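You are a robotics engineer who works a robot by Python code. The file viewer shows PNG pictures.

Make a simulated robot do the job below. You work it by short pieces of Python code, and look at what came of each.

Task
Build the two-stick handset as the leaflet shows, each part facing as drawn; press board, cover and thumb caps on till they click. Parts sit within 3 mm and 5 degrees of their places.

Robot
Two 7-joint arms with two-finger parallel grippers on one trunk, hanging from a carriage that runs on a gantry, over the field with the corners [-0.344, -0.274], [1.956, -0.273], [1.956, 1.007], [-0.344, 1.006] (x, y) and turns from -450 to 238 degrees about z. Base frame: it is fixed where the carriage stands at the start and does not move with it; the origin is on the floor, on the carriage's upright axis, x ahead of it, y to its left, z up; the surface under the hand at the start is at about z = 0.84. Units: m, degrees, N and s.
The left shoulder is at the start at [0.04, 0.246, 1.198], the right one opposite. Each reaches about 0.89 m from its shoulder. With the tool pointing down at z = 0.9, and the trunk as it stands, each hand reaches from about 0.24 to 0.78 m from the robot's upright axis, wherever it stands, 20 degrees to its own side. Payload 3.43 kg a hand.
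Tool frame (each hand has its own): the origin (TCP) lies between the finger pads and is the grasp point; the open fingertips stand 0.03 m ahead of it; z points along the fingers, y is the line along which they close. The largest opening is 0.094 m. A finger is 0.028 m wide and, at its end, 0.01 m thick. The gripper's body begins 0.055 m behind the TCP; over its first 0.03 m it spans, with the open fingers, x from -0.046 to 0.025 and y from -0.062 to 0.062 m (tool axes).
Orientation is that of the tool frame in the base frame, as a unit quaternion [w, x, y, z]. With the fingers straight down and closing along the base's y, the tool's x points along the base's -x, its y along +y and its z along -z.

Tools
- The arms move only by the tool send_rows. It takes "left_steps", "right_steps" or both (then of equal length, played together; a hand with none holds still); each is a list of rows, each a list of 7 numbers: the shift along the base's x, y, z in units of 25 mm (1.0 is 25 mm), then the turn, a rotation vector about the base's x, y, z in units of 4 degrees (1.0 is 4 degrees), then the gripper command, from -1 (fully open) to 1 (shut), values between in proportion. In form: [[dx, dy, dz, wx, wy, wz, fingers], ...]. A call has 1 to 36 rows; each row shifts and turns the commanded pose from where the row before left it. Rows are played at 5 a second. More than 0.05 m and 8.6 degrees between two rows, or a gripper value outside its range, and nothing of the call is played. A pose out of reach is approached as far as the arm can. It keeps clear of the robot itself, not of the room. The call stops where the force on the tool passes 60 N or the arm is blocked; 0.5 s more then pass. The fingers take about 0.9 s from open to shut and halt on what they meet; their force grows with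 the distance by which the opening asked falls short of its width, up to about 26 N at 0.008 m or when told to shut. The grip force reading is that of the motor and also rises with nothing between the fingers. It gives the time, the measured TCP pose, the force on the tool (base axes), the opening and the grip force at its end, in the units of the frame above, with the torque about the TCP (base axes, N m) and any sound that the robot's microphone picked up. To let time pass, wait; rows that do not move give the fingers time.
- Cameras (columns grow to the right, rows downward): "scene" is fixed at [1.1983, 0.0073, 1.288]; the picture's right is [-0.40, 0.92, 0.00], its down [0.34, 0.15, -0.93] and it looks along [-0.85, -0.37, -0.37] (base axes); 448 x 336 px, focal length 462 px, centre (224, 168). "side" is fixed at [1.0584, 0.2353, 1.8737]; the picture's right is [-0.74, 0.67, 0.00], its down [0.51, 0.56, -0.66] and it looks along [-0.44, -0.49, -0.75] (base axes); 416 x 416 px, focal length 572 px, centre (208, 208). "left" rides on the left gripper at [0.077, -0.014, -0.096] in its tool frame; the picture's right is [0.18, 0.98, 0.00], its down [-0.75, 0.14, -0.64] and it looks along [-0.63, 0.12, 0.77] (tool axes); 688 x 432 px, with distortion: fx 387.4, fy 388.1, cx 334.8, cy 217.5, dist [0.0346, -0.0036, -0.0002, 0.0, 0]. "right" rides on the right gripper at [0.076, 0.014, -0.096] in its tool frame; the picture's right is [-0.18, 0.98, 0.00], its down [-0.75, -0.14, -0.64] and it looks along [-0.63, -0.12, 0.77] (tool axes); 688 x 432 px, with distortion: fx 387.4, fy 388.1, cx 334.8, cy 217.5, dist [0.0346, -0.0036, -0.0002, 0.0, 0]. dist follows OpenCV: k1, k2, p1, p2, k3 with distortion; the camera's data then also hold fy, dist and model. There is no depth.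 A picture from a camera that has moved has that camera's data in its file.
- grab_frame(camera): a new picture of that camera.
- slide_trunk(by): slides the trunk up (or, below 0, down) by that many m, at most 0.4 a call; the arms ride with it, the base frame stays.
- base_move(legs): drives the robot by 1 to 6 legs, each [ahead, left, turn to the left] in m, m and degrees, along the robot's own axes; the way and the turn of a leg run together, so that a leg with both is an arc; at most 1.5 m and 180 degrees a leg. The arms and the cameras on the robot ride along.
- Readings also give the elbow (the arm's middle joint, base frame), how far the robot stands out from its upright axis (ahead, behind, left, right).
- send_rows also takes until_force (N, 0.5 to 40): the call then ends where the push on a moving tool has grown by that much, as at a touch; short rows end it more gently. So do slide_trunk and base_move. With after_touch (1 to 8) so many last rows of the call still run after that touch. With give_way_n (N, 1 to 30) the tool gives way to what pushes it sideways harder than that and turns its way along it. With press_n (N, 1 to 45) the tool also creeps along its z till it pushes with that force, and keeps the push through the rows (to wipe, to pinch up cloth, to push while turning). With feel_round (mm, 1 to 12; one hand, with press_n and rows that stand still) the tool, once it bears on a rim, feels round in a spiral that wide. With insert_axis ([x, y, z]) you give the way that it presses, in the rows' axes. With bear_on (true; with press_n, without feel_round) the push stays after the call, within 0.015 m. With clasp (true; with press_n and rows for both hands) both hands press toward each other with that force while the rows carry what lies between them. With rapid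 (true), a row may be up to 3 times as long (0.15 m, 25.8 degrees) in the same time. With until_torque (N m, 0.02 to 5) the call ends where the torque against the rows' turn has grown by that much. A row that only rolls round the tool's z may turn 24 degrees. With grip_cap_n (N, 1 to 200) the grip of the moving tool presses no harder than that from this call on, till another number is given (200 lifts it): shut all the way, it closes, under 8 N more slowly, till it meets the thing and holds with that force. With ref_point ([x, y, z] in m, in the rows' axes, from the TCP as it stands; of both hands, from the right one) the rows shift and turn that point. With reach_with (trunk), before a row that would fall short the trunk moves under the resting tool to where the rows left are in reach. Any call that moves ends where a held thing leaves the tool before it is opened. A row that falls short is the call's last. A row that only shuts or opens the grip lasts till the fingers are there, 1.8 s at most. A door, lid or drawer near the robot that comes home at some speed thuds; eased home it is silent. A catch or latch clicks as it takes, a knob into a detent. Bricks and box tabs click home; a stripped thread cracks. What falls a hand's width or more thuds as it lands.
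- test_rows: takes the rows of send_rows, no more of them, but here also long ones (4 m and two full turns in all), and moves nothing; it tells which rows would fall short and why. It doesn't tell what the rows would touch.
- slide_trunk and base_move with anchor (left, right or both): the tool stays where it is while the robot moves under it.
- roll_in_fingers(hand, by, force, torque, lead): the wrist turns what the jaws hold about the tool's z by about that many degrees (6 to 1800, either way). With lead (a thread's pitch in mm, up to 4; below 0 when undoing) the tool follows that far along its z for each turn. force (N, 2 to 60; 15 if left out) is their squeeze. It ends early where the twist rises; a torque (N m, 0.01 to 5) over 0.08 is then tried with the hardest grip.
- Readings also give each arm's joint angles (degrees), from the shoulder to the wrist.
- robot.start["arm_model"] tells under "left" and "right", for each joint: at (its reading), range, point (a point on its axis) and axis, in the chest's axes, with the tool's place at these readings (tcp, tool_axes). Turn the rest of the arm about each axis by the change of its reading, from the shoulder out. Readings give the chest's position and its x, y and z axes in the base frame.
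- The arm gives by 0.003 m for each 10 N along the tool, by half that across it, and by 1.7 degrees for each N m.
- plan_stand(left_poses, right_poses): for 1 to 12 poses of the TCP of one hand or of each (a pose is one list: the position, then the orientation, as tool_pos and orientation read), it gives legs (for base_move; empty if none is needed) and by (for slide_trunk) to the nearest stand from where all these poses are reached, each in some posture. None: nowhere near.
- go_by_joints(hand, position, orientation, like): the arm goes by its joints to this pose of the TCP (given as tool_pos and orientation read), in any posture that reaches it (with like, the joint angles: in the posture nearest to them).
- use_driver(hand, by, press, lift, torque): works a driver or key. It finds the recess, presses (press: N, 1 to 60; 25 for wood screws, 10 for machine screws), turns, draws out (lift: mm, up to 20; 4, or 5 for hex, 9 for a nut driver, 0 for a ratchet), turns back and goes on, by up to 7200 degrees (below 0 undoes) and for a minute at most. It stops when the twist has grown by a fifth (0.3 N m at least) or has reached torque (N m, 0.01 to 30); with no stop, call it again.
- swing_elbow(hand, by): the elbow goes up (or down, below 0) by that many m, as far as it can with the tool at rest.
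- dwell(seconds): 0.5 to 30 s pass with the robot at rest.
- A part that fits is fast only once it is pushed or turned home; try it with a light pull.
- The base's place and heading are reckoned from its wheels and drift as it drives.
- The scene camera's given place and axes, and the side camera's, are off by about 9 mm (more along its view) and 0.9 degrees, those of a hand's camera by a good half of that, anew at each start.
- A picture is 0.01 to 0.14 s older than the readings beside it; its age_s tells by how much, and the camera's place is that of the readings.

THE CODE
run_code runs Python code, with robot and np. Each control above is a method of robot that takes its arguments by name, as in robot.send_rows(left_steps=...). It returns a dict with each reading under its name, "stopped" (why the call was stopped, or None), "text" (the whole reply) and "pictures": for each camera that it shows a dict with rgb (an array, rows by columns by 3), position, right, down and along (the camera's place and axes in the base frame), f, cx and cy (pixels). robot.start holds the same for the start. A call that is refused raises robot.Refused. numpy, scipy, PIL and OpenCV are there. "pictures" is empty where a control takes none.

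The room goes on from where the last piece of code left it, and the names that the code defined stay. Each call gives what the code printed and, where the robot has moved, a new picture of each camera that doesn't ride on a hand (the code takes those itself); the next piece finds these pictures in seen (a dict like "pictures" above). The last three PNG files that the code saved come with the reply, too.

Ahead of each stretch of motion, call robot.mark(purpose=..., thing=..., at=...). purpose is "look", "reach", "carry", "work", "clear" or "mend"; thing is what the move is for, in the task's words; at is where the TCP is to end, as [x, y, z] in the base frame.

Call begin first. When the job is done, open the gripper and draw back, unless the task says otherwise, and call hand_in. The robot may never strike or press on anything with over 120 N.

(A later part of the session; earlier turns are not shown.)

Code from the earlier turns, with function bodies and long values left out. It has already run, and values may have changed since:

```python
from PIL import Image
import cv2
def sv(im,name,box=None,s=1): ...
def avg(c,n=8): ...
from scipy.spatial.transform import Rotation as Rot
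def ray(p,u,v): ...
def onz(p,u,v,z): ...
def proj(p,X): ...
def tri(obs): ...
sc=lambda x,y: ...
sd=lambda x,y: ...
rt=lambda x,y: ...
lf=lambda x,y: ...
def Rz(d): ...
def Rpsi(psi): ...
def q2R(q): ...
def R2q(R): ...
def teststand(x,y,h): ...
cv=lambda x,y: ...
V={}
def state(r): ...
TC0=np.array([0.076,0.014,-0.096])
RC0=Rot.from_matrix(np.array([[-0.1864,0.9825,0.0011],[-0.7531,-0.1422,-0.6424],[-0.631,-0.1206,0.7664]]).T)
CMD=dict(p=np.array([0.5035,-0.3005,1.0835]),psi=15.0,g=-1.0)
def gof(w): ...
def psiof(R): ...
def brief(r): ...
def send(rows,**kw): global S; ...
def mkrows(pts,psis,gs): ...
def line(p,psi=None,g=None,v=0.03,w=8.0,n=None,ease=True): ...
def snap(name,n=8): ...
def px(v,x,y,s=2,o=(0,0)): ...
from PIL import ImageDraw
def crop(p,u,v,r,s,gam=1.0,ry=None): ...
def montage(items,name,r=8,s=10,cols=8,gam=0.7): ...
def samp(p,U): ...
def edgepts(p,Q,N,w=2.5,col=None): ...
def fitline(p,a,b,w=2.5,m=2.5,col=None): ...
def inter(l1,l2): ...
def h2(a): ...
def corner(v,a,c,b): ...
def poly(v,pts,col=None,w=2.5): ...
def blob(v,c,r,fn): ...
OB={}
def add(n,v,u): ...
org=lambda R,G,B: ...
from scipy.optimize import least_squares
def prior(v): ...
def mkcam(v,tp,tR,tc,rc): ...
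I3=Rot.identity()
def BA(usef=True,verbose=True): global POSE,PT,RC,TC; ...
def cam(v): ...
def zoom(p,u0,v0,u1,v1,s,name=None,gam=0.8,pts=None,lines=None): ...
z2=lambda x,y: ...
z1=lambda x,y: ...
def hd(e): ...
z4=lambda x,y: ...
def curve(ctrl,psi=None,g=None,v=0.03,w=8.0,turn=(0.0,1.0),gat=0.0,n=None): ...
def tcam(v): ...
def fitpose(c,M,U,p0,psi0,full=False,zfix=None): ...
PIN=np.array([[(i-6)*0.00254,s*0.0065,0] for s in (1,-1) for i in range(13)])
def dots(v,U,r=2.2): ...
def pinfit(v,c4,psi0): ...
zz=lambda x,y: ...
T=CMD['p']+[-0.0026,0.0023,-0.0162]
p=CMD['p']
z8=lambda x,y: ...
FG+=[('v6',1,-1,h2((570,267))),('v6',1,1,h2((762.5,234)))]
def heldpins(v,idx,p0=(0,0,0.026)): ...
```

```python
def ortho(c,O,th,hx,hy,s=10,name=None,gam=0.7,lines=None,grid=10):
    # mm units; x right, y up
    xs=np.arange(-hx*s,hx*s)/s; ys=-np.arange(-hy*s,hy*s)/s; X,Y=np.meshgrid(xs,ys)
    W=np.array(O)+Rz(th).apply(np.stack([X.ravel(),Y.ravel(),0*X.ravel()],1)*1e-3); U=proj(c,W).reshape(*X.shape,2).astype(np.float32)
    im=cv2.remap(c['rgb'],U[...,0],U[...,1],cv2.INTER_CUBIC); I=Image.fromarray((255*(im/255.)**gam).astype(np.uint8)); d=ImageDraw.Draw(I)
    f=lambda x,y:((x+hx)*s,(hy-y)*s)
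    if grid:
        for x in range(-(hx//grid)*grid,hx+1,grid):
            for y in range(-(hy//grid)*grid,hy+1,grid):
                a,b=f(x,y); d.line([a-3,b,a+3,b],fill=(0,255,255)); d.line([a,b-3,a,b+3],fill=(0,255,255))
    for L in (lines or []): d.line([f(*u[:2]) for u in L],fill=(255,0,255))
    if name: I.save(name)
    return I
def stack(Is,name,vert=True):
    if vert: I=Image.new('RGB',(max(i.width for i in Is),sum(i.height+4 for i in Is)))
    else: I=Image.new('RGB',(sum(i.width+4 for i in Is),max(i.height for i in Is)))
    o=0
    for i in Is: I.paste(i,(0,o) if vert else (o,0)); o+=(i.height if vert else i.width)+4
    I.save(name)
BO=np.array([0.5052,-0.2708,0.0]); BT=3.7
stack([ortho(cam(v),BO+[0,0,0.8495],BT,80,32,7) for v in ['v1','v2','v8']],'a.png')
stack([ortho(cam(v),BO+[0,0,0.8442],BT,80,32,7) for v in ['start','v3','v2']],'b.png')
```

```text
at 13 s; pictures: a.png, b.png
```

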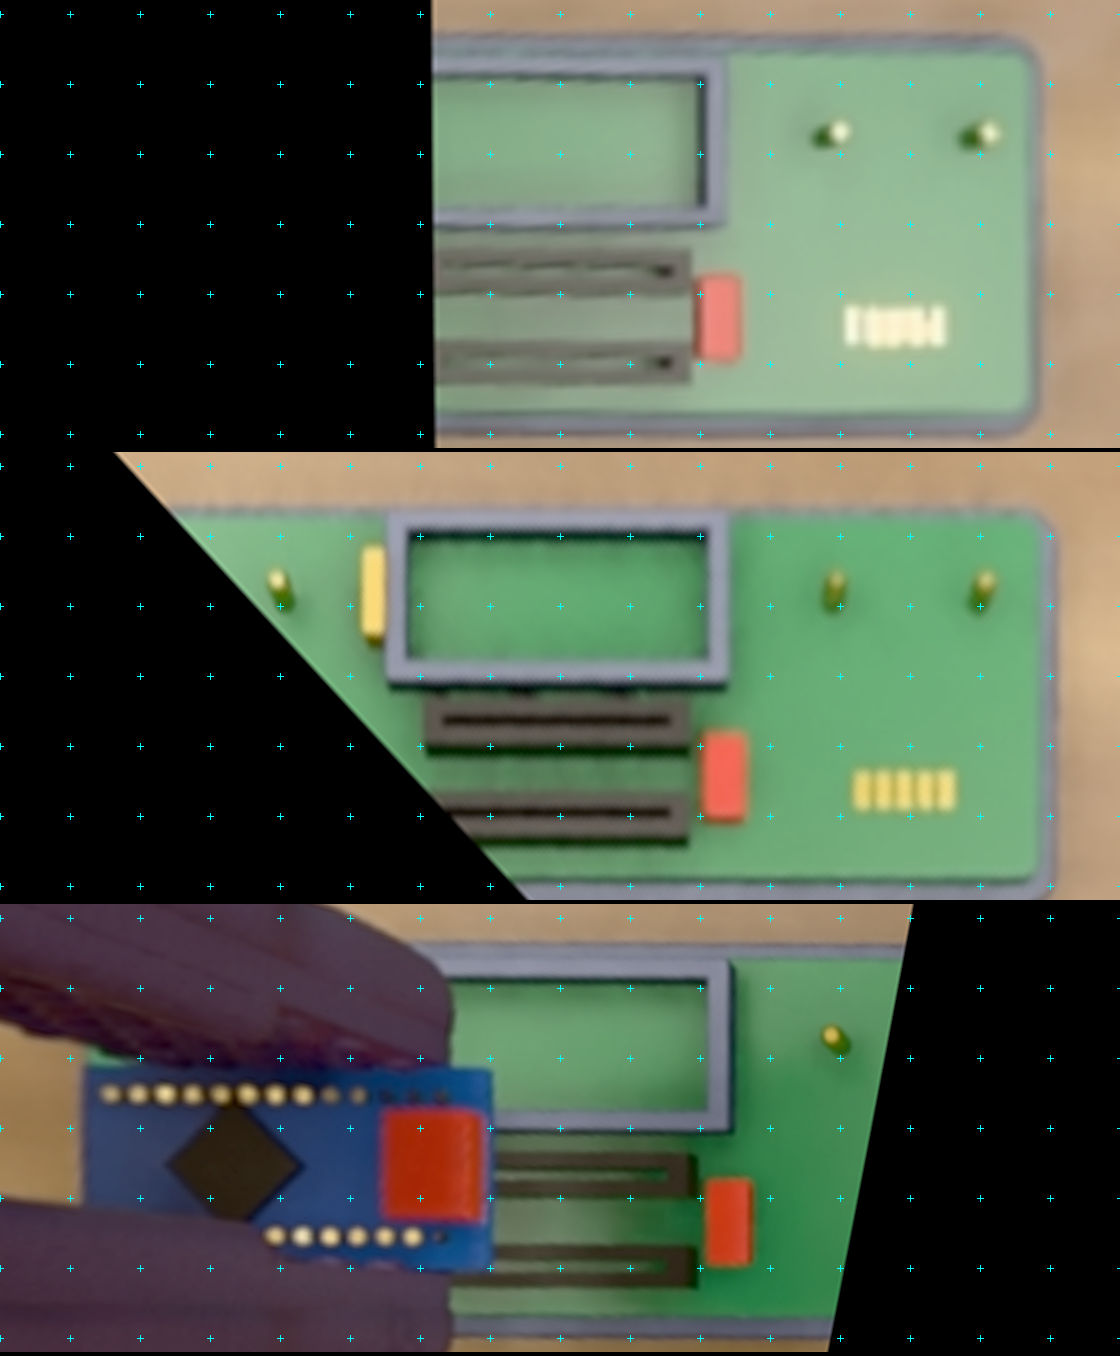

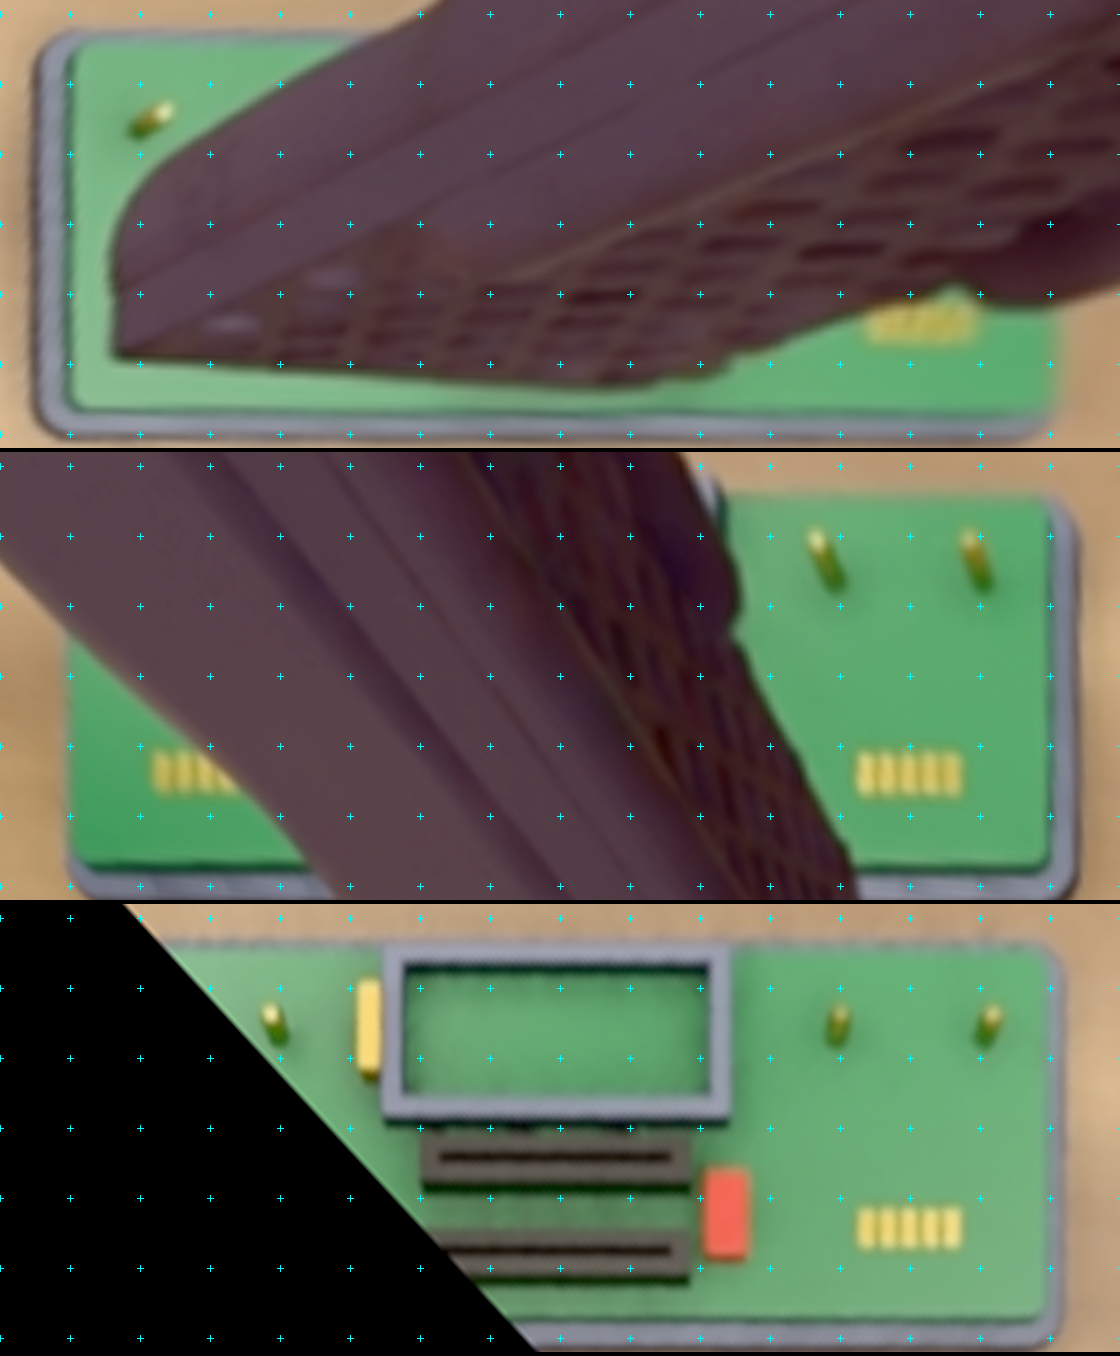

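```python
CONS=[]
def BA(verbose=True):
    global TC,RC,POSE,PT
    names=[n for n in OB if len(OB[n])>1]; views=sorted({v for n in names for v in OB[n]}); pr={v:prior(v) for v in views}
    X0=np.array([tri([(cam(v),*u) for v,u in OB[n].items()])[0] for n in names]); ix={n:i for i,n in enumerate(names)}
    per={v:([ix[n] for n in names if v in OB[n]],np.array([OB[n][v] for n in names if v in OB[n]])) for v in views}
    sig=np.array([SIG.get(n[:2],0.5) for n in names])
    def un(x):
        x=x*1e-3; tc=TC0+x[:3]; rc=Rot.from_rotvec(x[3:6])*RC0; fp=x[6:10]
        ps={v:(pr[v][0]+x[10+6*i:13+6*i],Rot.from_rotvec(x[13+6*i:16+6*i])*pr[v][1]) for i,v in enumerate(views)}
        return tc,rc,fp,ps,X0+x[10+6*len(views):].reshape(-1,3)
    def res(x,out=False):
        tc,rc,fp,ps,X=un(x)
        r=[x[:3]/4,x[3:6]/7,x[6:10]/[2,0.7,0.7,1.5]]
        for i,v in enumerate(views):
            k=3 if v=='start' else 1; r+=[x[10+6*i:13+6*i]/0.5/k,x[13+6*i:16+6*i]/1.5/np.array([1,1,k])]
            e=proj(mkcam(v,*ps[v],tc,rc),X[per[v][0]])-per[v][1]; r.append((e/sig[per[v][0]][:,None]).ravel())
            if out:
                for j,ee in zip(per[v][0],e):
                    if np.abs(ee).max()>2*sig[j]: print(names[j],v,ee)
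        for f in CONS: r.append(np.atleast_1d(f(lambda n:X[ix[n]]*1e3)))
        c=mkcam('v1',np.zeros(3),I3,tc,rc)
        for v,sx,sy,u in FG:
            e=proj(c,[sx*(0.013+fp[0])+fp[3],sy*(V[v]['op']/2+fp[1]),0.03+fp[2]])[0]-u; r.append(e/np.array([.7,.7 if sx>0 else 2]))
        return np.concatenate(r)
    s=least_squares(res,np.zeros(10+6*len(views)+X0.size),loss='soft_l1',f_scale=2)
    TC,RC,fp,POSE,X=un(s.x); PT=dict(zip(names,X)); sd=np.sqrt(np.diag(np.linalg.inv(s.jac.T@s.jac)))
    print('cost',s.cost,'x',s.x[:10],'sd',sd[:10]); res(s.x,True)
    if verbose:
        for i,v in enumerate(views): print(v,s.x[10+6*i:16+6*i])
        for n in names: print(n,PT[n])
SIG={'pi':0.15,'pj':0.15,'sb':1.0,'bl':1.0,'tc':0.3,'pa':0.25,'pg':0.3,'sp':0.3,'ca':0.3,'re':0.3,'gc':1.0,'us':0.8}
# pins, first place (v2,v4) and second place (v5b,v6)
r4,U4=pinfit('v4',[OB[n]['v4'] for n in ['pinA','pinB','pinC','pinD']],133)
Ug=proj(cam('v2'),r4[0]+Rz(r4[1]).apply(PIN)); chipW=onz(cam('v4'),*OB['chip']['v4'],r4[0][2]+0.0005)
Ug+=OB['chip']['v2']-proj(cam('v2'),chipW)[0]; U2=dots('v2',Ug,1.7)
zoom(V['v2'],110,40,185,90,12,'a.png',pts=U2)
r6,U6=pinfit('v6',[zz(499,297),zz(582,761),zz(374,794),zz(264,339)],128)
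Ug=proj(cam('v5b'),r6[0]+Rz(r6[1]).apply(PIN)); Ug+=np.array([340+23.2,220+25.8])-Ug[13]; U5=dots('v5b',Ug,1.8)
zoom(V['v5b'],340,220,420,310,10,'b.png',pts=U5)
```

```text
pins (array([ 0.6956, -0.4226,  0.8493]), np.float64(132.8936480889914), array([], dtype=float64), 1.7680564863521506) full (array([ 0.696 , -0.4231,  0.8508]), np.float64(132.9474874792962), array([-1.6055, -0.7951]), 1.726417679993538) in tool [0.0062 0.0025 0.0752] dpsi -1.0430099132123871 tcp [ 0.6936 -0.4164  0.9245]
pins (array([ 0.6497, -0.3859,  0.8494]), np.float64(128.25853153716923), array([], dtype=float64), 0.07177227318329461) full (array([ 0.6496, -0.3857,  0.8491]), np.float64(128.2893790963809), array([0.2663, 0.2727]), 0.062355572002527435) in tool [-0.002   0.0006  0.0416] dpsi 0.210350536078181 tcp [ 0.6515 -0.3871  0.8911]
at 13 s; pictures: a.png, b.png
```

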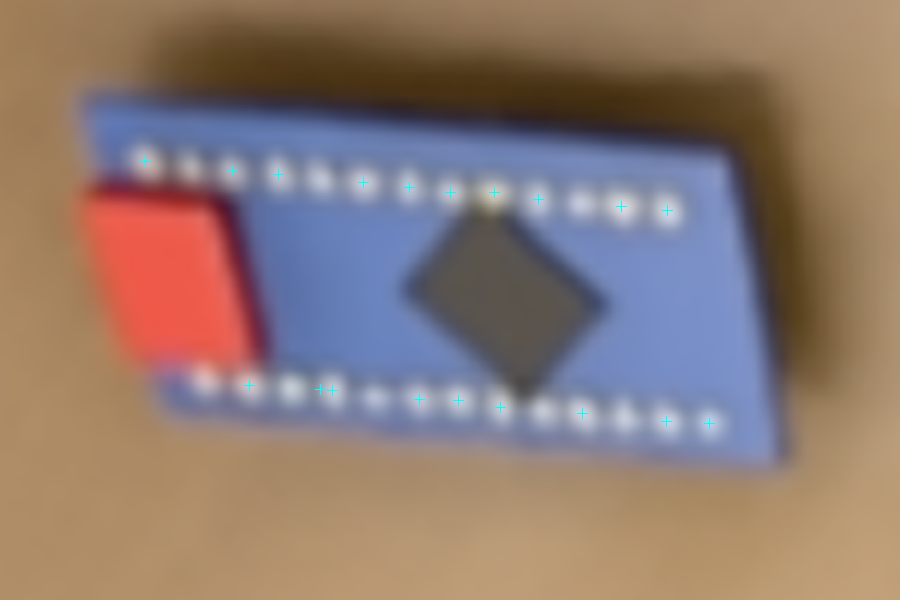

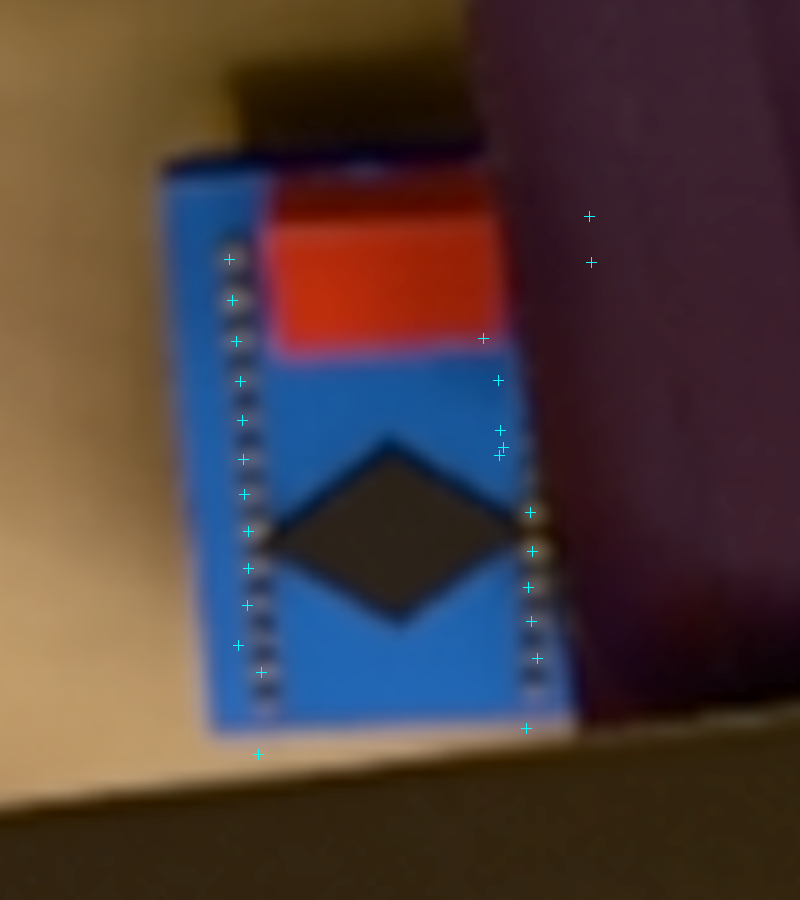

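```python
for n,a in [('pinA',(145,162)),('pinB',(667,211)),('pinC',(709,423)),('pinD',(207,383))]: add(n,'v2',(110+a[0]/12,40+a[1]/12))
for n,a,i in [('pjD',(232,259),13),('pjC',(266,706),25),('pjB',(535,693),12)]: add(n,'v5b',(340+a[0]/10,220+a[1]/10)); add(n,'v6',U6[i])
nr=np.linalg.norm
CONS+=[lambda X:[(nr(X('pinA')-X('pinB'))-30.48)/.02,(nr(X('pinC')-X('pinD'))-30.48)/.02,(nr(X('pjC')-X('pjD'))-30.48)/.02]+[(X(n)[2]-X('pinA')[2])/.05 for n in ['pinB','pinC','pinD','pjB','pjC','pjD']],
 lambda X:[(X(n)[2]-X('h1-')[2])/.05 for n in ['h1+','h2-','h2+']]+[(X(n)[2]-X('cr_o')[2])/.05 for n in ['cr_i++','cr_i+-']]+[(X('pg3')[2]-X('pg4')[2])/.05,(X('spad')[2]-X('tc')[2]-1.8)/.4,(X('capA')[2]-X('capB')[2])/.2]]
add('pg3','v3',h2((933.5,429)));add('pg4','v3',h2((882,432)))
add('sa','v4',h2((880,29)));add('sa','v5b',h2((925,146)));add('sa2','v2',h2((186,57.5)));add('sa2','v5b',h2((759,96)))
BA()
```

```text
cost 39.17896901625322 x [ 1.1704 -0.5057  1.0904  5.7933 -2.8926  0.0409  0.646   0.8454 -0.027   1.6016] sd [0.6207 0.3245 1.0112 1.716  2.0558 1.9757 0.2509 0.2086 0.6903 0.6343]
start [-0.5696  0.5547 -0.5013  0.1556  0.2118  0.5166]
v1 [-0.2192 -0.2314 -0.1107 -0.7413 -0.0642  0.5053]
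v2 [ 0.0697 -0.5305  0.205   0.3692  0.501  -3.4412]
v3 [ 0.3455  0.2373  0.2306  0.5793 -0.495   1.0631]
v4 [-0.2715  1.1178 -0.5412 -0.6813  0.4925  0.3726]
v5b [-0.797  -0.3219  0.8083  0.3328  0.5091 -0.016 ]
v6 [ 0.5601 -0.0516 -0.3712  0.6091 -1.0084  0.2559]
v7 [-0.5325  0.2676  0.164   0.1257  0.1078  0.3834]
v8 [ 1.1226 -0.2508 -0.2331 -0.2976 -0.5419 -0.385 ]
tc [ 0.7461 -0.1955  0.8382]
bl0 [ 0.7014 -0.4423  0.8464]
bl1 [ 0.6751 -0.414   0.8473]
bl2 [ 0.6892 -0.4014  0.8472]
sb0 [ 0.684  -0.3465  0.8392]
sb1 [ 0.6577 -0.3326  0.8394]
sb2 [ 0.6749 -0.2996  0.8388]
sb3 [ 0.7009 -0.3135  0.8394]
capB [ 0.6291 -0.2534  0.8437]
capA [ 0.5095 -0.4487  0.8438]
pad [ 0.556  -0.2818  0.8444]
spad [ 0.6727 -0.3363  0.8403]
usb [ 0.8176 -0.3754  0.845 ]
gc [ 0.7524 -0.3405  0.8349]
red [ 0.5297 -0.2826  0.8473]
chip [ 0.6925 -0.4187  0.8479]
cr_o [ 0.5291 -0.2697  0.849 ]
cr_i++ [ 0.525  -0.2482  0.849 ]
cr_i+- [ 0.5262 -0.2669  0.849 ]
h1- [ 0.5254 -0.2924  0.8492]
h1+ [ 0.5251 -0.2865  0.8492]
h2- [ 0.5246 -0.2795  0.8492]
h2+ [ 0.5242 -0.2733  0.8492]
pg3 [ 0.5437 -0.2555  0.8512]
pg4 [ 0.5647 -0.2543  0.8512]
pinA [ 0.7008 -0.4372  0.8487]
pinB [ 0.68   -0.4148  0.8487]
pinC [ 0.6896 -0.406   0.8487]
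pinD [ 0.7103 -0.4283  0.8487]
pjD [ 0.6643 -0.3933  0.8487]
pjC [ 0.6453 -0.3694  0.8487]
pjB [ 0.6352 -0.3774  0.8487]
sa [ 0.6798 -0.4699  0.8436]
sa2 [ 0.7057 -0.461   0.8397]
at 13 s; pictures: none, as the robot has not moved
```

```python
def edge_at(c,O,th,axis,val,rng,z,col=None,w=1.0):
    # edge at local axis=val (mm), spanning rng along the other axis, height z(mm) ; returns measured local values
    t=np.linspace(rng[0],rng[1],max(4,int(abs(rng[1]-rng[0])*2.5))); o=np.arange(-w,w+1e-6,0.02)
    A,Tt=np.meshgrid(val+o,t)
    def I(dd):
        L=np.stack([A+dd,Tt,0*A+z] if axis=='x' else [Tt,A+dd,0*A+z],-1).reshape(-1,3)*1e-3
        return samp(c,proj(c,np.array(O)+Rz(th).apply(L)).reshape(*A.shape,2))
    D=I(0.2)-I(-0.2); G=np.linalg.norm(D,axis=-1) if col is None else D@np.array(col,float)
    k=G.argmax(1); return t,val+o[k],G.max(1),(k>0)&(k<len(o)-1)
GR=np.array([0,1,0]);BL=np.array([.3,-.5,1])
BE={ # axis,val,range,z,colour step toward +axis
'h1-':('y',-22.6,(0,17),0,-GR),'s1-':('y',-20.5,(0,14),0,GR),'s1+':('y',-18.7,(0,14),0,-GR),'h1+':('y',-16.6,(0,17),0,GR),
'h2-':('y',-9.6,(0,17),0,-GR),'s2-':('y',-7.5,(0,14),0,GR),'s2+':('y',-5.7,(0,14),0,-GR),'h2+':('y',-3.6,(0,17),0,GR),
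's1x':('x',16.1,(-19.9,-19.3),0,-GR),'s2x':('x',16.1,(-6.9,-6.3),0,-GR),
'cix':('x',21.5,(4,19),0,BL),'cox':('x',24.3,(1,22),0,(0,0,-1)),'ciy-':('y',2.5,(-5,20),0,-BL),'coy-':('y',-0.2,(-5,22),0,(0,0,1)),'ciy+':('y',21.3,(-5,20),0,(0,0,1)),
'p-':('y',-26,(0,38),-4.8,-BL),'p+':('y',26,(28,45),-4.8,BL),'rx-':('x',20.5,(-18,-8),-1.9,(1,-1,0)),'ry-':('y',-19.5,(21.5,26),-1.9,(1,-1,0)),'ry+':('y',-6.8,(21.5,26),-1.9,(-1,1,0))}
BO=np.array([0.5050,-0.2710,0.8492]); BT=3.6
for k,e in BE.items():
    o=[]
    for v in ['v8','v1']:
        t,m,g,ok=edge_at(cam(v),BO,BT,*e); o.append('%7.2f sd %.2f slope %5.2f g %3.0f'%(np.median(m),m.std(),np.degrees(np.polyfit(t,m,1)[0]),g.mean()))
    print(k.ljust(5),e[1],o)
for k,e in {'s2x+':('x',16,(-6.9,-6.3),0,(1,1,1)),'s2x-':('x',-16,(-6.9,-6.3),0,(-1,-1,-1)),'h2x+':('x',18.7,(-9,-5),0,GR),'h2x-':('x',-18.7,(-9,-5),0,-GR),'cix+':('x',21.5,(4,19),0,(0,0,1)),'cix-':('x',-21.5,(4,19),0,(0,0,-1)),'cox+':('x',24.3,(4,19),0,-BL),'cox-':('x',-24.3,(0,5),0,BL),'ciy+':('y',21.3,(-20,20),0,(0,0,1)),'coy-':('y',-.2,(-20,20),0,(0,0,1)),'p-':('y',-26,(-5,65),-4.8,(-1,1,-.3))}.items():
    t,m,g,ok=edge_at(cam('v2'),BO,BT,*e,w=1.3); print(k,'%7.2f sd %.2f slope %5.2f'%(np.median(m),m.std(),np.degrees(np.polyfit(t,m,1)[0])))
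print(Rz(-BT).apply(cam('v8')['position']-BO))
```

```text
h1-   -22.6 [' -22.68 sd 0.06 slope -0.03 g  22', ' -22.89 sd 0.13 slope  1.48 g  19']
s1-   -20.5 [' -20.40 sd 0.06 slope  0.14 g  15', ' -20.54 sd 0.35 slope  2.71 g   5']
s1+   -18.7 [' -18.84 sd 0.06 slope -0.40 g  16', ' -19.14 sd 0.26 slope -0.73 g  10']
h1+   -16.6 [' -16.38 sd 0.06 slope -0.13 g  22', ' -16.53 sd 0.12 slope  0.39 g  15']
h2-   -9.6 ['  -9.98 sd 0.05 slope  0.12 g  17', ' -10.32 sd 0.17 slope -0.21 g  16']
s2-   -7.5 ['  -7.22 sd 0.07 slope  0.24 g  13', '  -7.56 sd 0.29 slope -2.14 g   6']
s2+   -5.7 ['  -6.06 sd 0.05 slope -0.24 g  17', '  -6.20 sd 0.20 slope -1.62 g  14']
h2+   -3.6 ['  -3.18 sd 0.06 slope -0.26 g  16', '  -3.42 sd 0.08 slope  0.39 g  10']
s1x   16.1 ['  15.47 sd 0.08 slope 18.91 g   6', '  15.10 sd 0.00 slope -0.00 g   6']
s2x   16.1 ['  15.79 sd 0.02 slope  1.72 g   9', '  15.10 sd 0.00 slope  0.00 g   4']
cix   21.5 ['  21.60 sd 0.07 slope  0.11 g  24', '  21.38 sd 0.03 slope -0.42 g  31']
cox   24.3 ['  24.38 sd 0.03 slope  0.10 g  37', '  23.56 sd 0.12 slope  0.90 g   6']
ciy-  2.5 ['   2.46 sd 0.08 slope  0.36 g  18', '   2.04 sd 0.14 slope  0.43 g   8']
coy-  -0.2 ['   0.04 sd 0.06 slope -0.36 g  38', '   0.18 sd 0.15 slope  0.93 g  20']
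ciy+  21.3 ['  21.76 sd 0.03 slope -0.15 g  45', '  21.76 sd 0.08 slope  0.03 g  27']
p-    -26 [' -26.92 sd 0.12 slope  0.10 g  14', ' -27.00 sd 0.92 slope  1.35 g   3']
p+    26 ['  25.98 sd 0.06 slope -0.39 g  18', '  26.07 sd 0.08 slope -0.33 g   6']
rx-   20.5 ['  20.86 sd 0.03 slope -0.41 g  52', '  20.74 sd 0.03 slope  0.22 g  21']
ry-   -19.5 [' -19.26 sd 0.03 slope  0.19 g  53', ' -19.22 sd 0.06 slope  1.27 g  23']
ry+   -6.8 ['  -6.86 sd 0.06 slope  1.81 g  52', '  -6.88 sd 0.03 slope  0.21 g  22']
s2x+   16.25 sd 0.04 slope -10.31
s2x-  -16.45 sd 0.02 slope -5.73
h2x+   18.99 sd 0.16 slope  5.27
h2x-  -19.20 sd 0.04 slope -1.08
cix+   21.68 sd 0.05 slope -0.32
cix-  -21.80 sd 0.04 slope  0.06
cox+   24.38 sd 0.03 slope  0.11
cox-  -24.50 sd 0.11 slope -3.35
ciy+   21.07 sd 0.04 slope  0.01
coy-   -0.64 sd 0.05 slope  0.12
p-  -27.30 sd 0.00 slope -0.00
[ 0.077  -0.0278  0.1875]
at 13 s; pictures: none, as the robot has not moved
```

```python
BM={}
for k,e in BE.items():
    t,m,g,ok=edge_at(cam('v8'),BO,BT,*e); BM[k]=(e[0],float(np.median(m)),e[2],e[3],e[4])
def efit(c,M,O,th,zfix=False,ws=(1.6,1.0,0.7),pts=None,show=False):
    O=np.array(O,float)
    for w in ws:
        obs=[]
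        for k,(ax,val,rng,z,col) in M.items():
            t,m,g,ok=edge_at(c,O,th,ax,val,rng,z,col,w); ok&=g>3
            if ok.sum()<2: continue
            L=np.stack([m,t,0*t+z] if ax=='x' else [t,m,0*t+z],-1)[ok]*1e-3; D=O+Rz(th).apply(L)-c['position']
            obs.append((k,0 if ax=='x' else 1,val,z,D))
        def res(x,out=False):
            O2=O+np.array([x[0],x[1],0 if zfix else x[2]])*1e-3; R=Rz(-(th+x[3])); r=[x[2:3]*0.01]
            for k,a,val,z,D in obs:
                X=c['position']+D*((O2[2]+z*1e-3-c['position'][2])/D[:,2])[:,None]; e=R.apply(X-O2)[:,a]*1e3-val; r.append(e)
                if out: print(k,'%.2f(%.2f,%d)'%(np.median(e),e.std(),len(e)),end='  ')
            for L,u in (pts or []): r.append(3*(R.apply(onz(c,*u,O2[2]+L[2]*1e-3)-O2)*1e3-L)[:2])
            return np.concatenate(r)
        s=least_squares(res,np.zeros(4),loss='soft_l1',f_scale=0.08)
        if show and w==ws[-1]: res(s.x,True); print()
        O=O+np.array([s.x[0],s.x[1],0 if zfix else s.x[2]])*1e-3; th+=s.x[3]
    return O,th
print(efit(cam('v8'),BM,BO+[.0005,.0005,.001],BT+.3,show=True))
HB=heldpins('v8',[1,2,3,4,5,18,19,20,21,22,23,24,25])
send(line([0.5046,-0.2841,0.8905],183.6,v=0.014)); snap('v9'); zoom(V['v9'],220,0,440,220,5,'b.png',gam=0.6)
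ortho(cam('v9'),BO+Rz(BT).apply([0.03,0,0]),BT,50,32,12,'a.png')
```

```text
h1- 0.00(0.06,42)  s1- 0.00(0.06,35)  s1+ 0.00(0.06,35)  h1+ 0.00(0.06,42)  h2- 0.00(0.06,42)  s2- -0.00(0.07,35)  s2+ -0.00(0.05,35)  h2+ -0.00(0.06,42)  s1x 0.00(0.08,4)  s2x -0.01(0.02,4)  cix -0.00(0.07,37)  cox -0.00(0.03,52)  ciy- -0.00(0.08,62)  coy- -0.00(0.05,67)  ciy+ -0.00(0.03,62)  p- 0.02(0.14,95)  p+ -0.00(0.06,42)  rx- 0.00(0.03,25)  ry- 0.02(0.02,11)  ry+ 0.00(0.06,11)  
(array([ 0.505 , -0.271 ,  0.8492]), np.float64(3.5848734397073145))
v8 (array([ 0.0011, -0.0001,  0.0261]), np.float64(-0.003741152774064796), array([], dtype=float64), 0.07550391886756767) (array([ 0.001 , -0.0001,  0.0263]), np.float64(0.0066057295162539765), array([-0.2002, -0.2627]), 0.07289154163428402)
t 14.8 pos [ 0.5044 -0.2825  0.8898] cmd [ 0.5046 -0.2841  0.8905] psi 183.55/183.60 zax [0.002  0.0001] F [0.4, 1.3, -0.6] M [-0.01, 0.03, -0.01] op 0.0178 gf 25.4 stop None
    ["right joints allow a turn about the tool's z of: [200.0, -150.0]"]
at 15 s; pictures: scene, side, b.png, a.png
```

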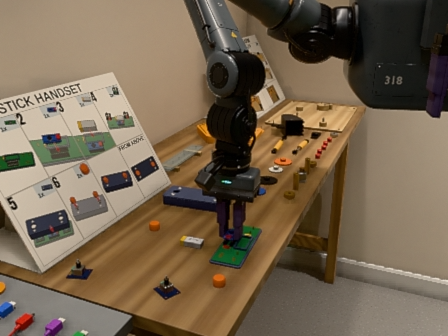

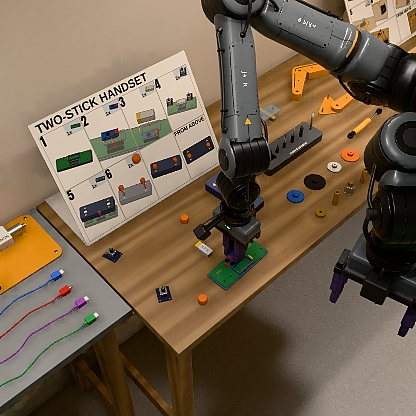

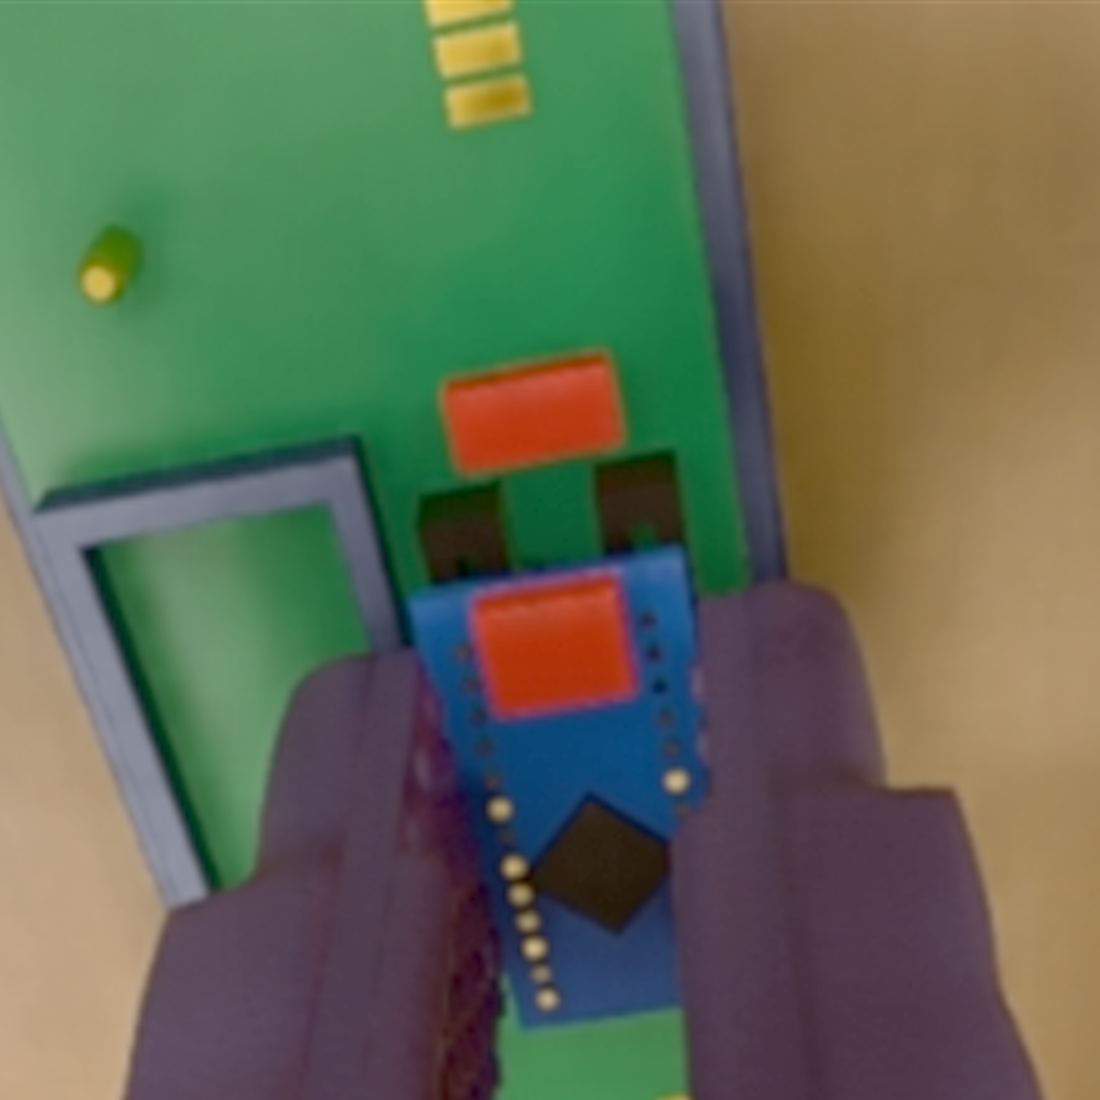

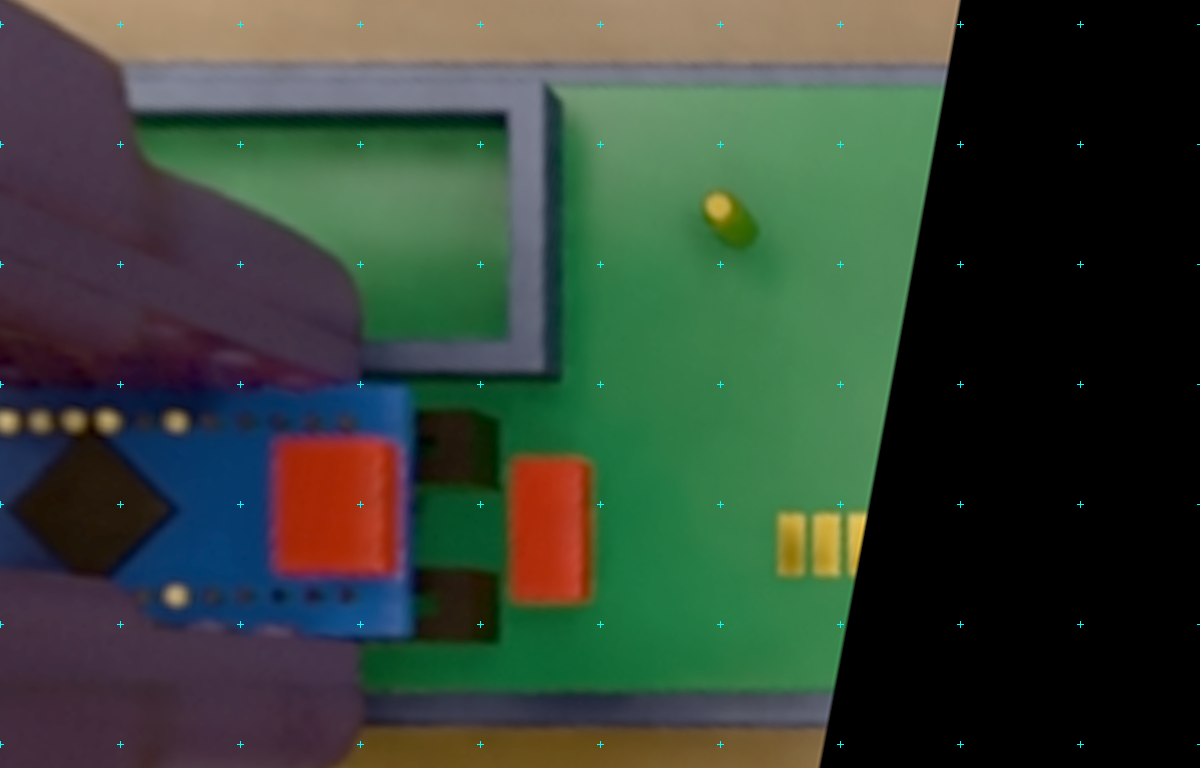

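```python
def rr(M,k,rng): e=M[k]; return (e[0],e[1],rng,e[3],e[4])
BM2={k:BM[k] for k in ['cix','cox','ciy+','p+','rx-','ry-','ry+']}
BM2.update({'ciy-':rr(BM,'ciy-',(12,20)),'coy-':rr(BM,'coy-',(15,22)),'p-':rr(BM,'p-',(14,48))})
BM2['p+']=rr(BM,'p+',(27,52))
def boardoff(v,O0=None,show=True):
    c=cam(v); tp,tR=prior(v); O,th=efit(c,BM2,BO+[.0006,.0006,0] if O0 is None else O0,BT,show=show)
    tip=tp+tR.apply(HB[0]+[0,0,0.0102]); L=Rz(-th).apply(tip-O)*1e3-[-0.15,-13.08,0]
    print('base',O,th,'tcp',tp,'pin tips offset mm',L,'dpsi',psiof(tR)%360-180-th,'tilt',tR.apply([0,0,1])[:2]); return O,th,L
O,th,L=boardoff('v9')
c=cam('v9')
for k,e in {'h1-':rr(BM,'h1-',(15,18)),'h1+':rr(BM,'h1+',(15,18)),'h2-':rr(BM,'h2-',(15,18)),'h2+':rr(BM,'h2+',(15,17.5)),'s1x':BM['s1x'],'s1-':rr(BM,'s1-',(14.3,15)),'s1+':rr(BM,'s1+',(14.3,15))}.items(): print(k,e[1],np.median(edge_at(c,O,th,*e)[1]))
print(Rz(-th).apply(onz(c,*z8(99,283),O[2]+0.002)-O),Rz(-BT).apply(PT['pg3']-BO))
```

```text
cix -0.00(0.10,37)  cox -0.04(0.04,52)  ciy+ 0.02(0.02,62)  p+ -0.02(0.06,62)  rx- 0.12(0.04,25)  ry- 0.02(0.02,11)  ry+ -0.06(0.02,11)  ciy- 0.06(0.09,20)  coy- -0.06(0.03,17)  p- 0.00(0.23,85)  
base [ 0.5055 -0.2697  0.8486] 3.3824604158529774 tcp [ 0.5052 -0.283   0.8893] pin tips offset mm [ 0.1459 -0.1319  4.3665] dpsi 0.2047622081176832 tilt [ 0.0022 -0.001 ]
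h1- -22.68 -22.779999999999998
h1+ -16.38 -16.439999999999998
h2- -9.979999999999999 -9.459999999999997
h2+ -3.179999999999999 -3.1899999999999977
s1x 15.470000000000002 15.610000000000003
s1- -20.4 -20.449999999999996
s1+ -18.84 -18.72
[0.0395 0.0132 0.002 ] [0.0396 0.013  0.002 ]
at 15 s; pictures: none, as the robot has not moved
```

```python
robot.mark(purpose='work',thing='board',at=[0.5046,-0.2841,0.879])
send([[0,0,-0.0012/0.025,0,0,0,1]]*9,until_force=4); snap('v10'); zoom(V['v10'],220,0,440,220,5,'b.png',gam=0.6)
O,th,L=boardoff('v10')
```

```text
t 16.8 pos [ 0.5058 -0.2838  0.8831] cmd [ 0.5046 -0.2841  0.8797] psi 183.55/183.60 zax [0. 0.] F [0.1, -0.6, 0.2] M [-0.02, 0.03, 0.0] op 0.0178 gf 26.1 stop stopped in row 7 (right hand): the force on the tool changed by as much as was asked; the commanded pose now lies on the row's line, as far along as the tool got
    ["right joints allow a turn about the tool's z of: [200.0, -150.0]", 'heard: snap', "stopped in row 7 (right hand): the force on the tool changed by as much as was asked; the commanded pose now lies on the row's line, as far along as the tool got"]
cix 0.02(0.07,37)  cox -0.06(0.04,52)  ciy+ 0.02(0.03,62)  p+ 0.00(0.04,62)  rx- 0.10(0.04,25)  ry- -0.02(0.05,11)  ry+ -0.10(0.03,11)  ciy- 0.09(0.18,16)  coy- -0.08(0.02,17)  p- -0.00(0.27,85)  
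base [ 0.5054 -0.2713  0.8488] 3.1914339308995 tcp [ 0.5058 -0.2846  0.8833] pin tips offset mm [ 0.8465 -0.2359 -1.9109] dpsi 0.3403787405295371 tilt [-0.0002 -0.0012]
at 17 s; pictures: scene, side, b.png
```

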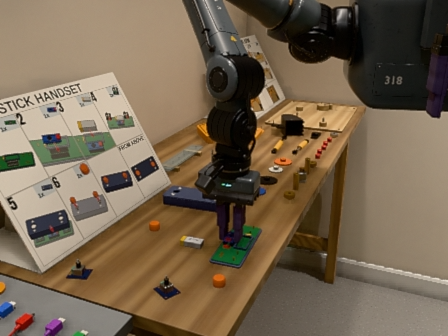

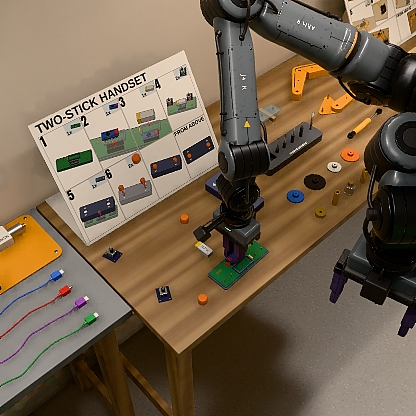

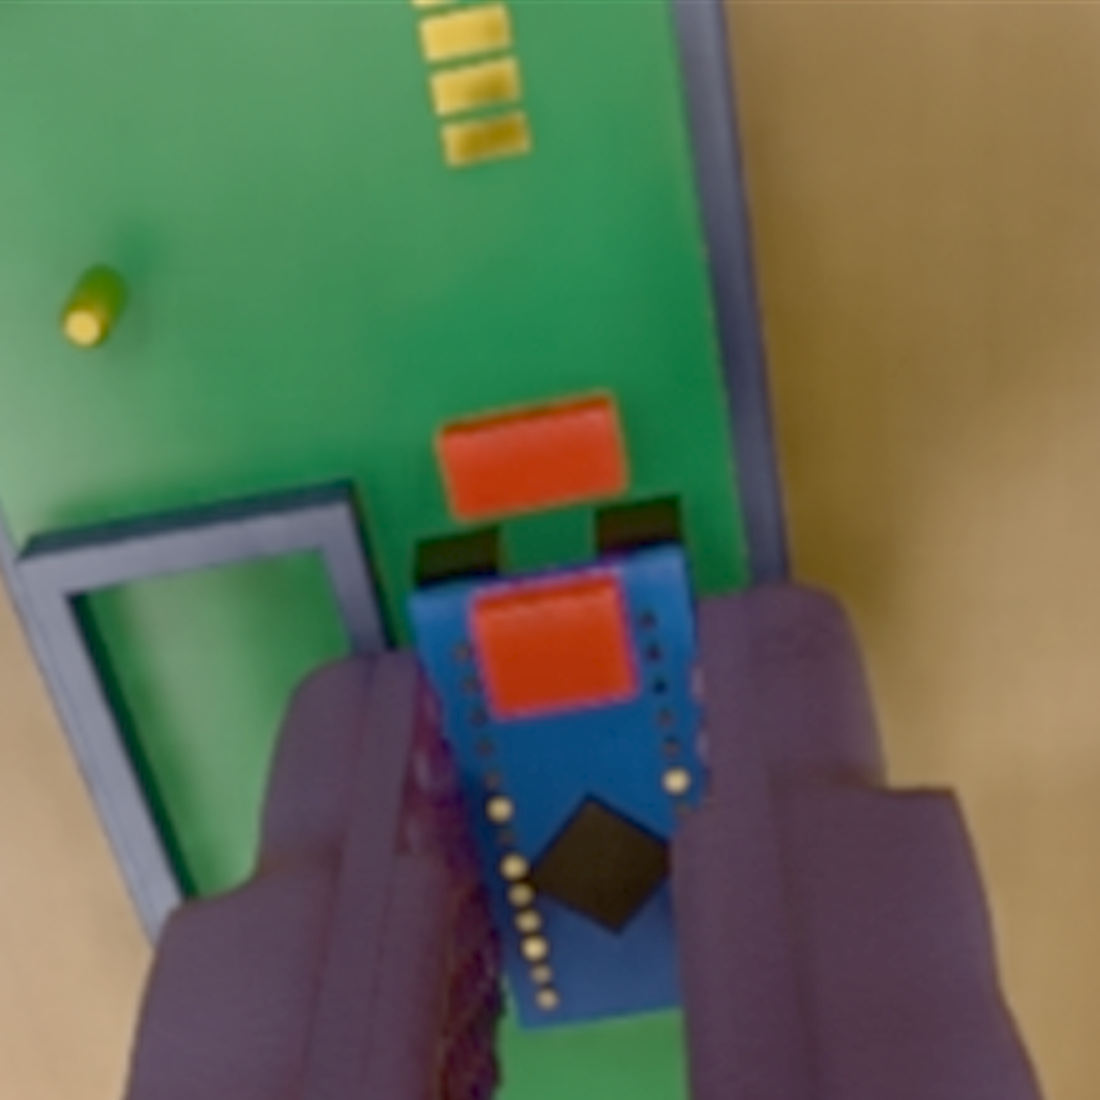

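```python
CMD['p'][2]=0.8833
send([[0,0,-0.0012/0.025,0,0,0,1]]*8,until_force=12); snap('v11'); zoom(V['v11'],220,0,440,220,5,'b.png',gam=0.6)
O,th,L=boardoff('v11'); zoom(avg('scene'),190,200,280,280,10,'a.png')
```

```text
t 18.4 pos [ 0.504  -0.2842  0.8842] cmd [ 0.5046 -0.2841  0.8737] psi 183.55/183.60 zax [0. 0.] F [-0.2, 0.3, 0.2] M [0.0, 0.0, 0.02] op 0.0178 gf 26.4 stop stopped in row 5 (right hand): the force on the tool changed by as much as was asked; the commanded pose now lies on the row's line, as far along as the tool got
    ["right joints allow a turn about the tool's z of: [200.0, -150.0]", "stopped in row 5 (right hand): the force on the tool changed by as much as was asked; the commanded pose now lies on the row's line, as far along as the tool got"]
cix 0.02(0.07,37)  cox -0.04(0.03,52)  ciy+ 0.02(0.02,62)  p+ -0.02(0.05,62)  rx- 0.14(0.04,25)  ry- -0.02(0.03,11)  ry+ -0.10(0.03,11)  ciy- 0.12(0.22,17)  coy- -0.10(0.03,17)  p- 0.00(0.24,85)  
base [ 0.5048 -0.2711  0.8498] 3.280011374626748 tcp [ 0.5051 -0.2845  0.884 ] pin tips offset mm [ 0.7727 -0.1882 -2.1674] dpsi 0.28439244328348456 tilt [0.0003 0.0002]
at 18 s; pictures: scene, side, b.png, a.png
```

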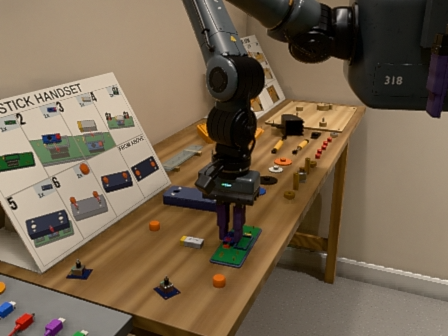

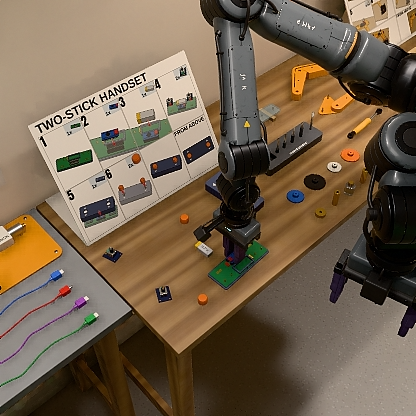

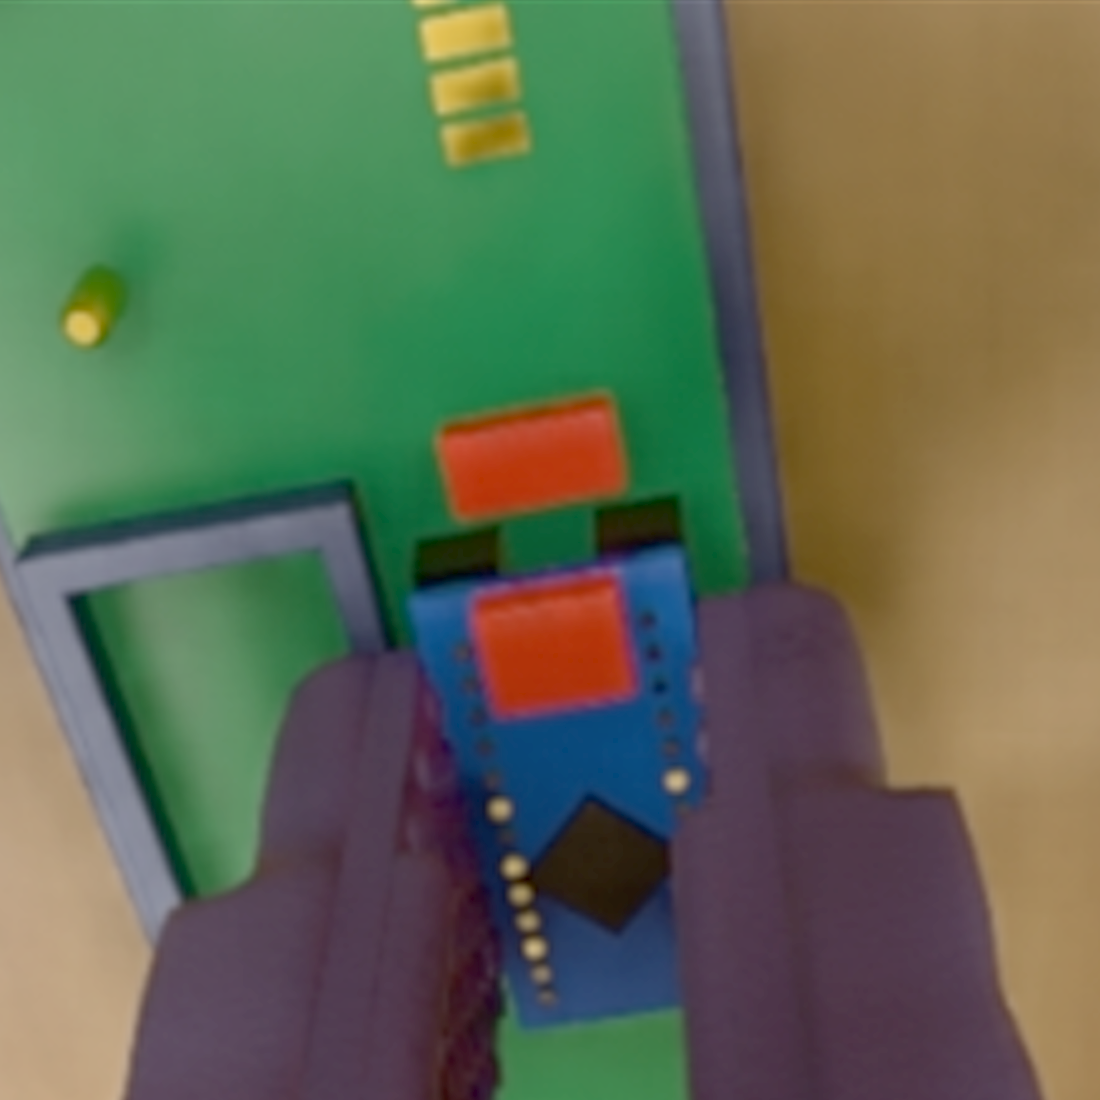

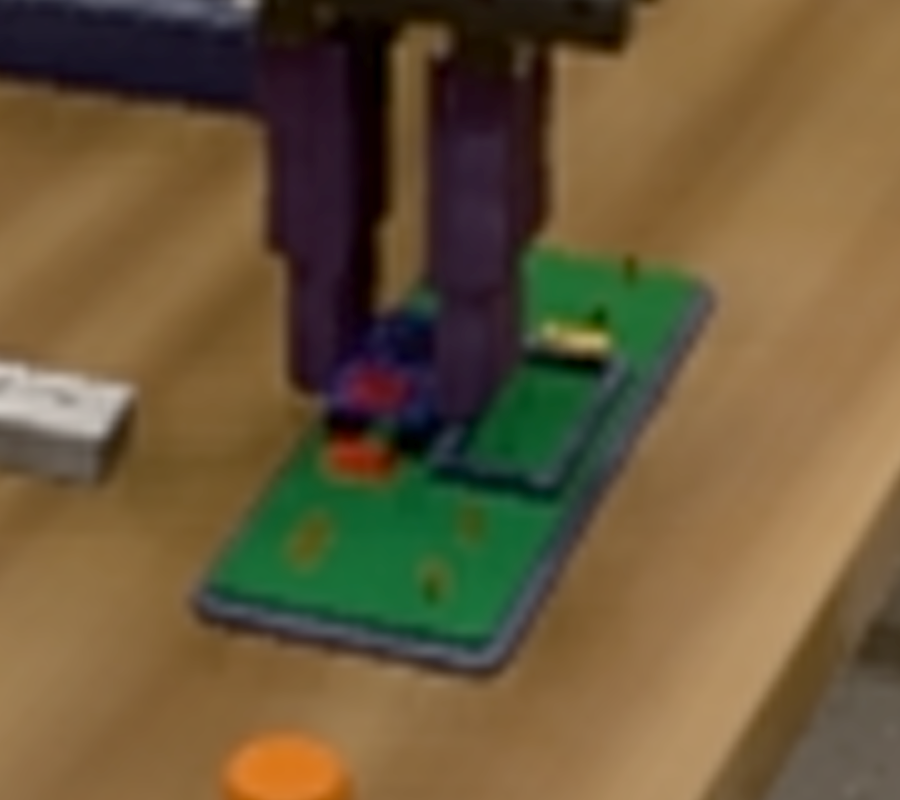

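```python
CMD['p'][2]=0.8837
robot.mark(purpose='work',thing='board',at=[0.5046,-0.2841,0.887])
send([[0,0,0.0016/0.025,0,0,0,1]]*2,until_force=3); snap('v12'); zoom(V['v12'],220,0,440,220,5,'b.png',gam=0.6)
O,th,L=boardoff('v12',O0=O+[0,0,0.002])
```

```text
t 19.1 pos [ 0.5043 -0.2836  0.8856] cmd [ 0.5046 -0.2841  0.8869] psi 183.55/183.60 zax [0. 0.] F [0.2, 0.1, -1.1] M [-0.03, -0.02, -0.01] op 0.0178 gf 26.5 stop None
    ["right joints allow a turn about the tool's z of: [200.0, -150.0]"]
cix 0.02(0.07,37)  cox -0.04(0.04,52)  ciy+ 0.02(0.02,62)  p+ -0.02(0.04,62)  rx- 0.10(0.04,25)  ry- -0.04(0.04,11)  ry+ -0.12(0.02,11)  ciy- 0.08(0.20,17)  coy- -0.08(0.03,17)  p- 0.04(0.28,85)  
base [ 0.5047 -0.2706  0.8507] 3.2585606610845264 tcp [ 0.5051 -0.284   0.8851] pin tips offset mm [ 0.8453 -0.2343 -1.9502] dpsi 0.3206433113134506 tilt [-0.  0.]
at 19 s; pictures: scene, side, b.png
```

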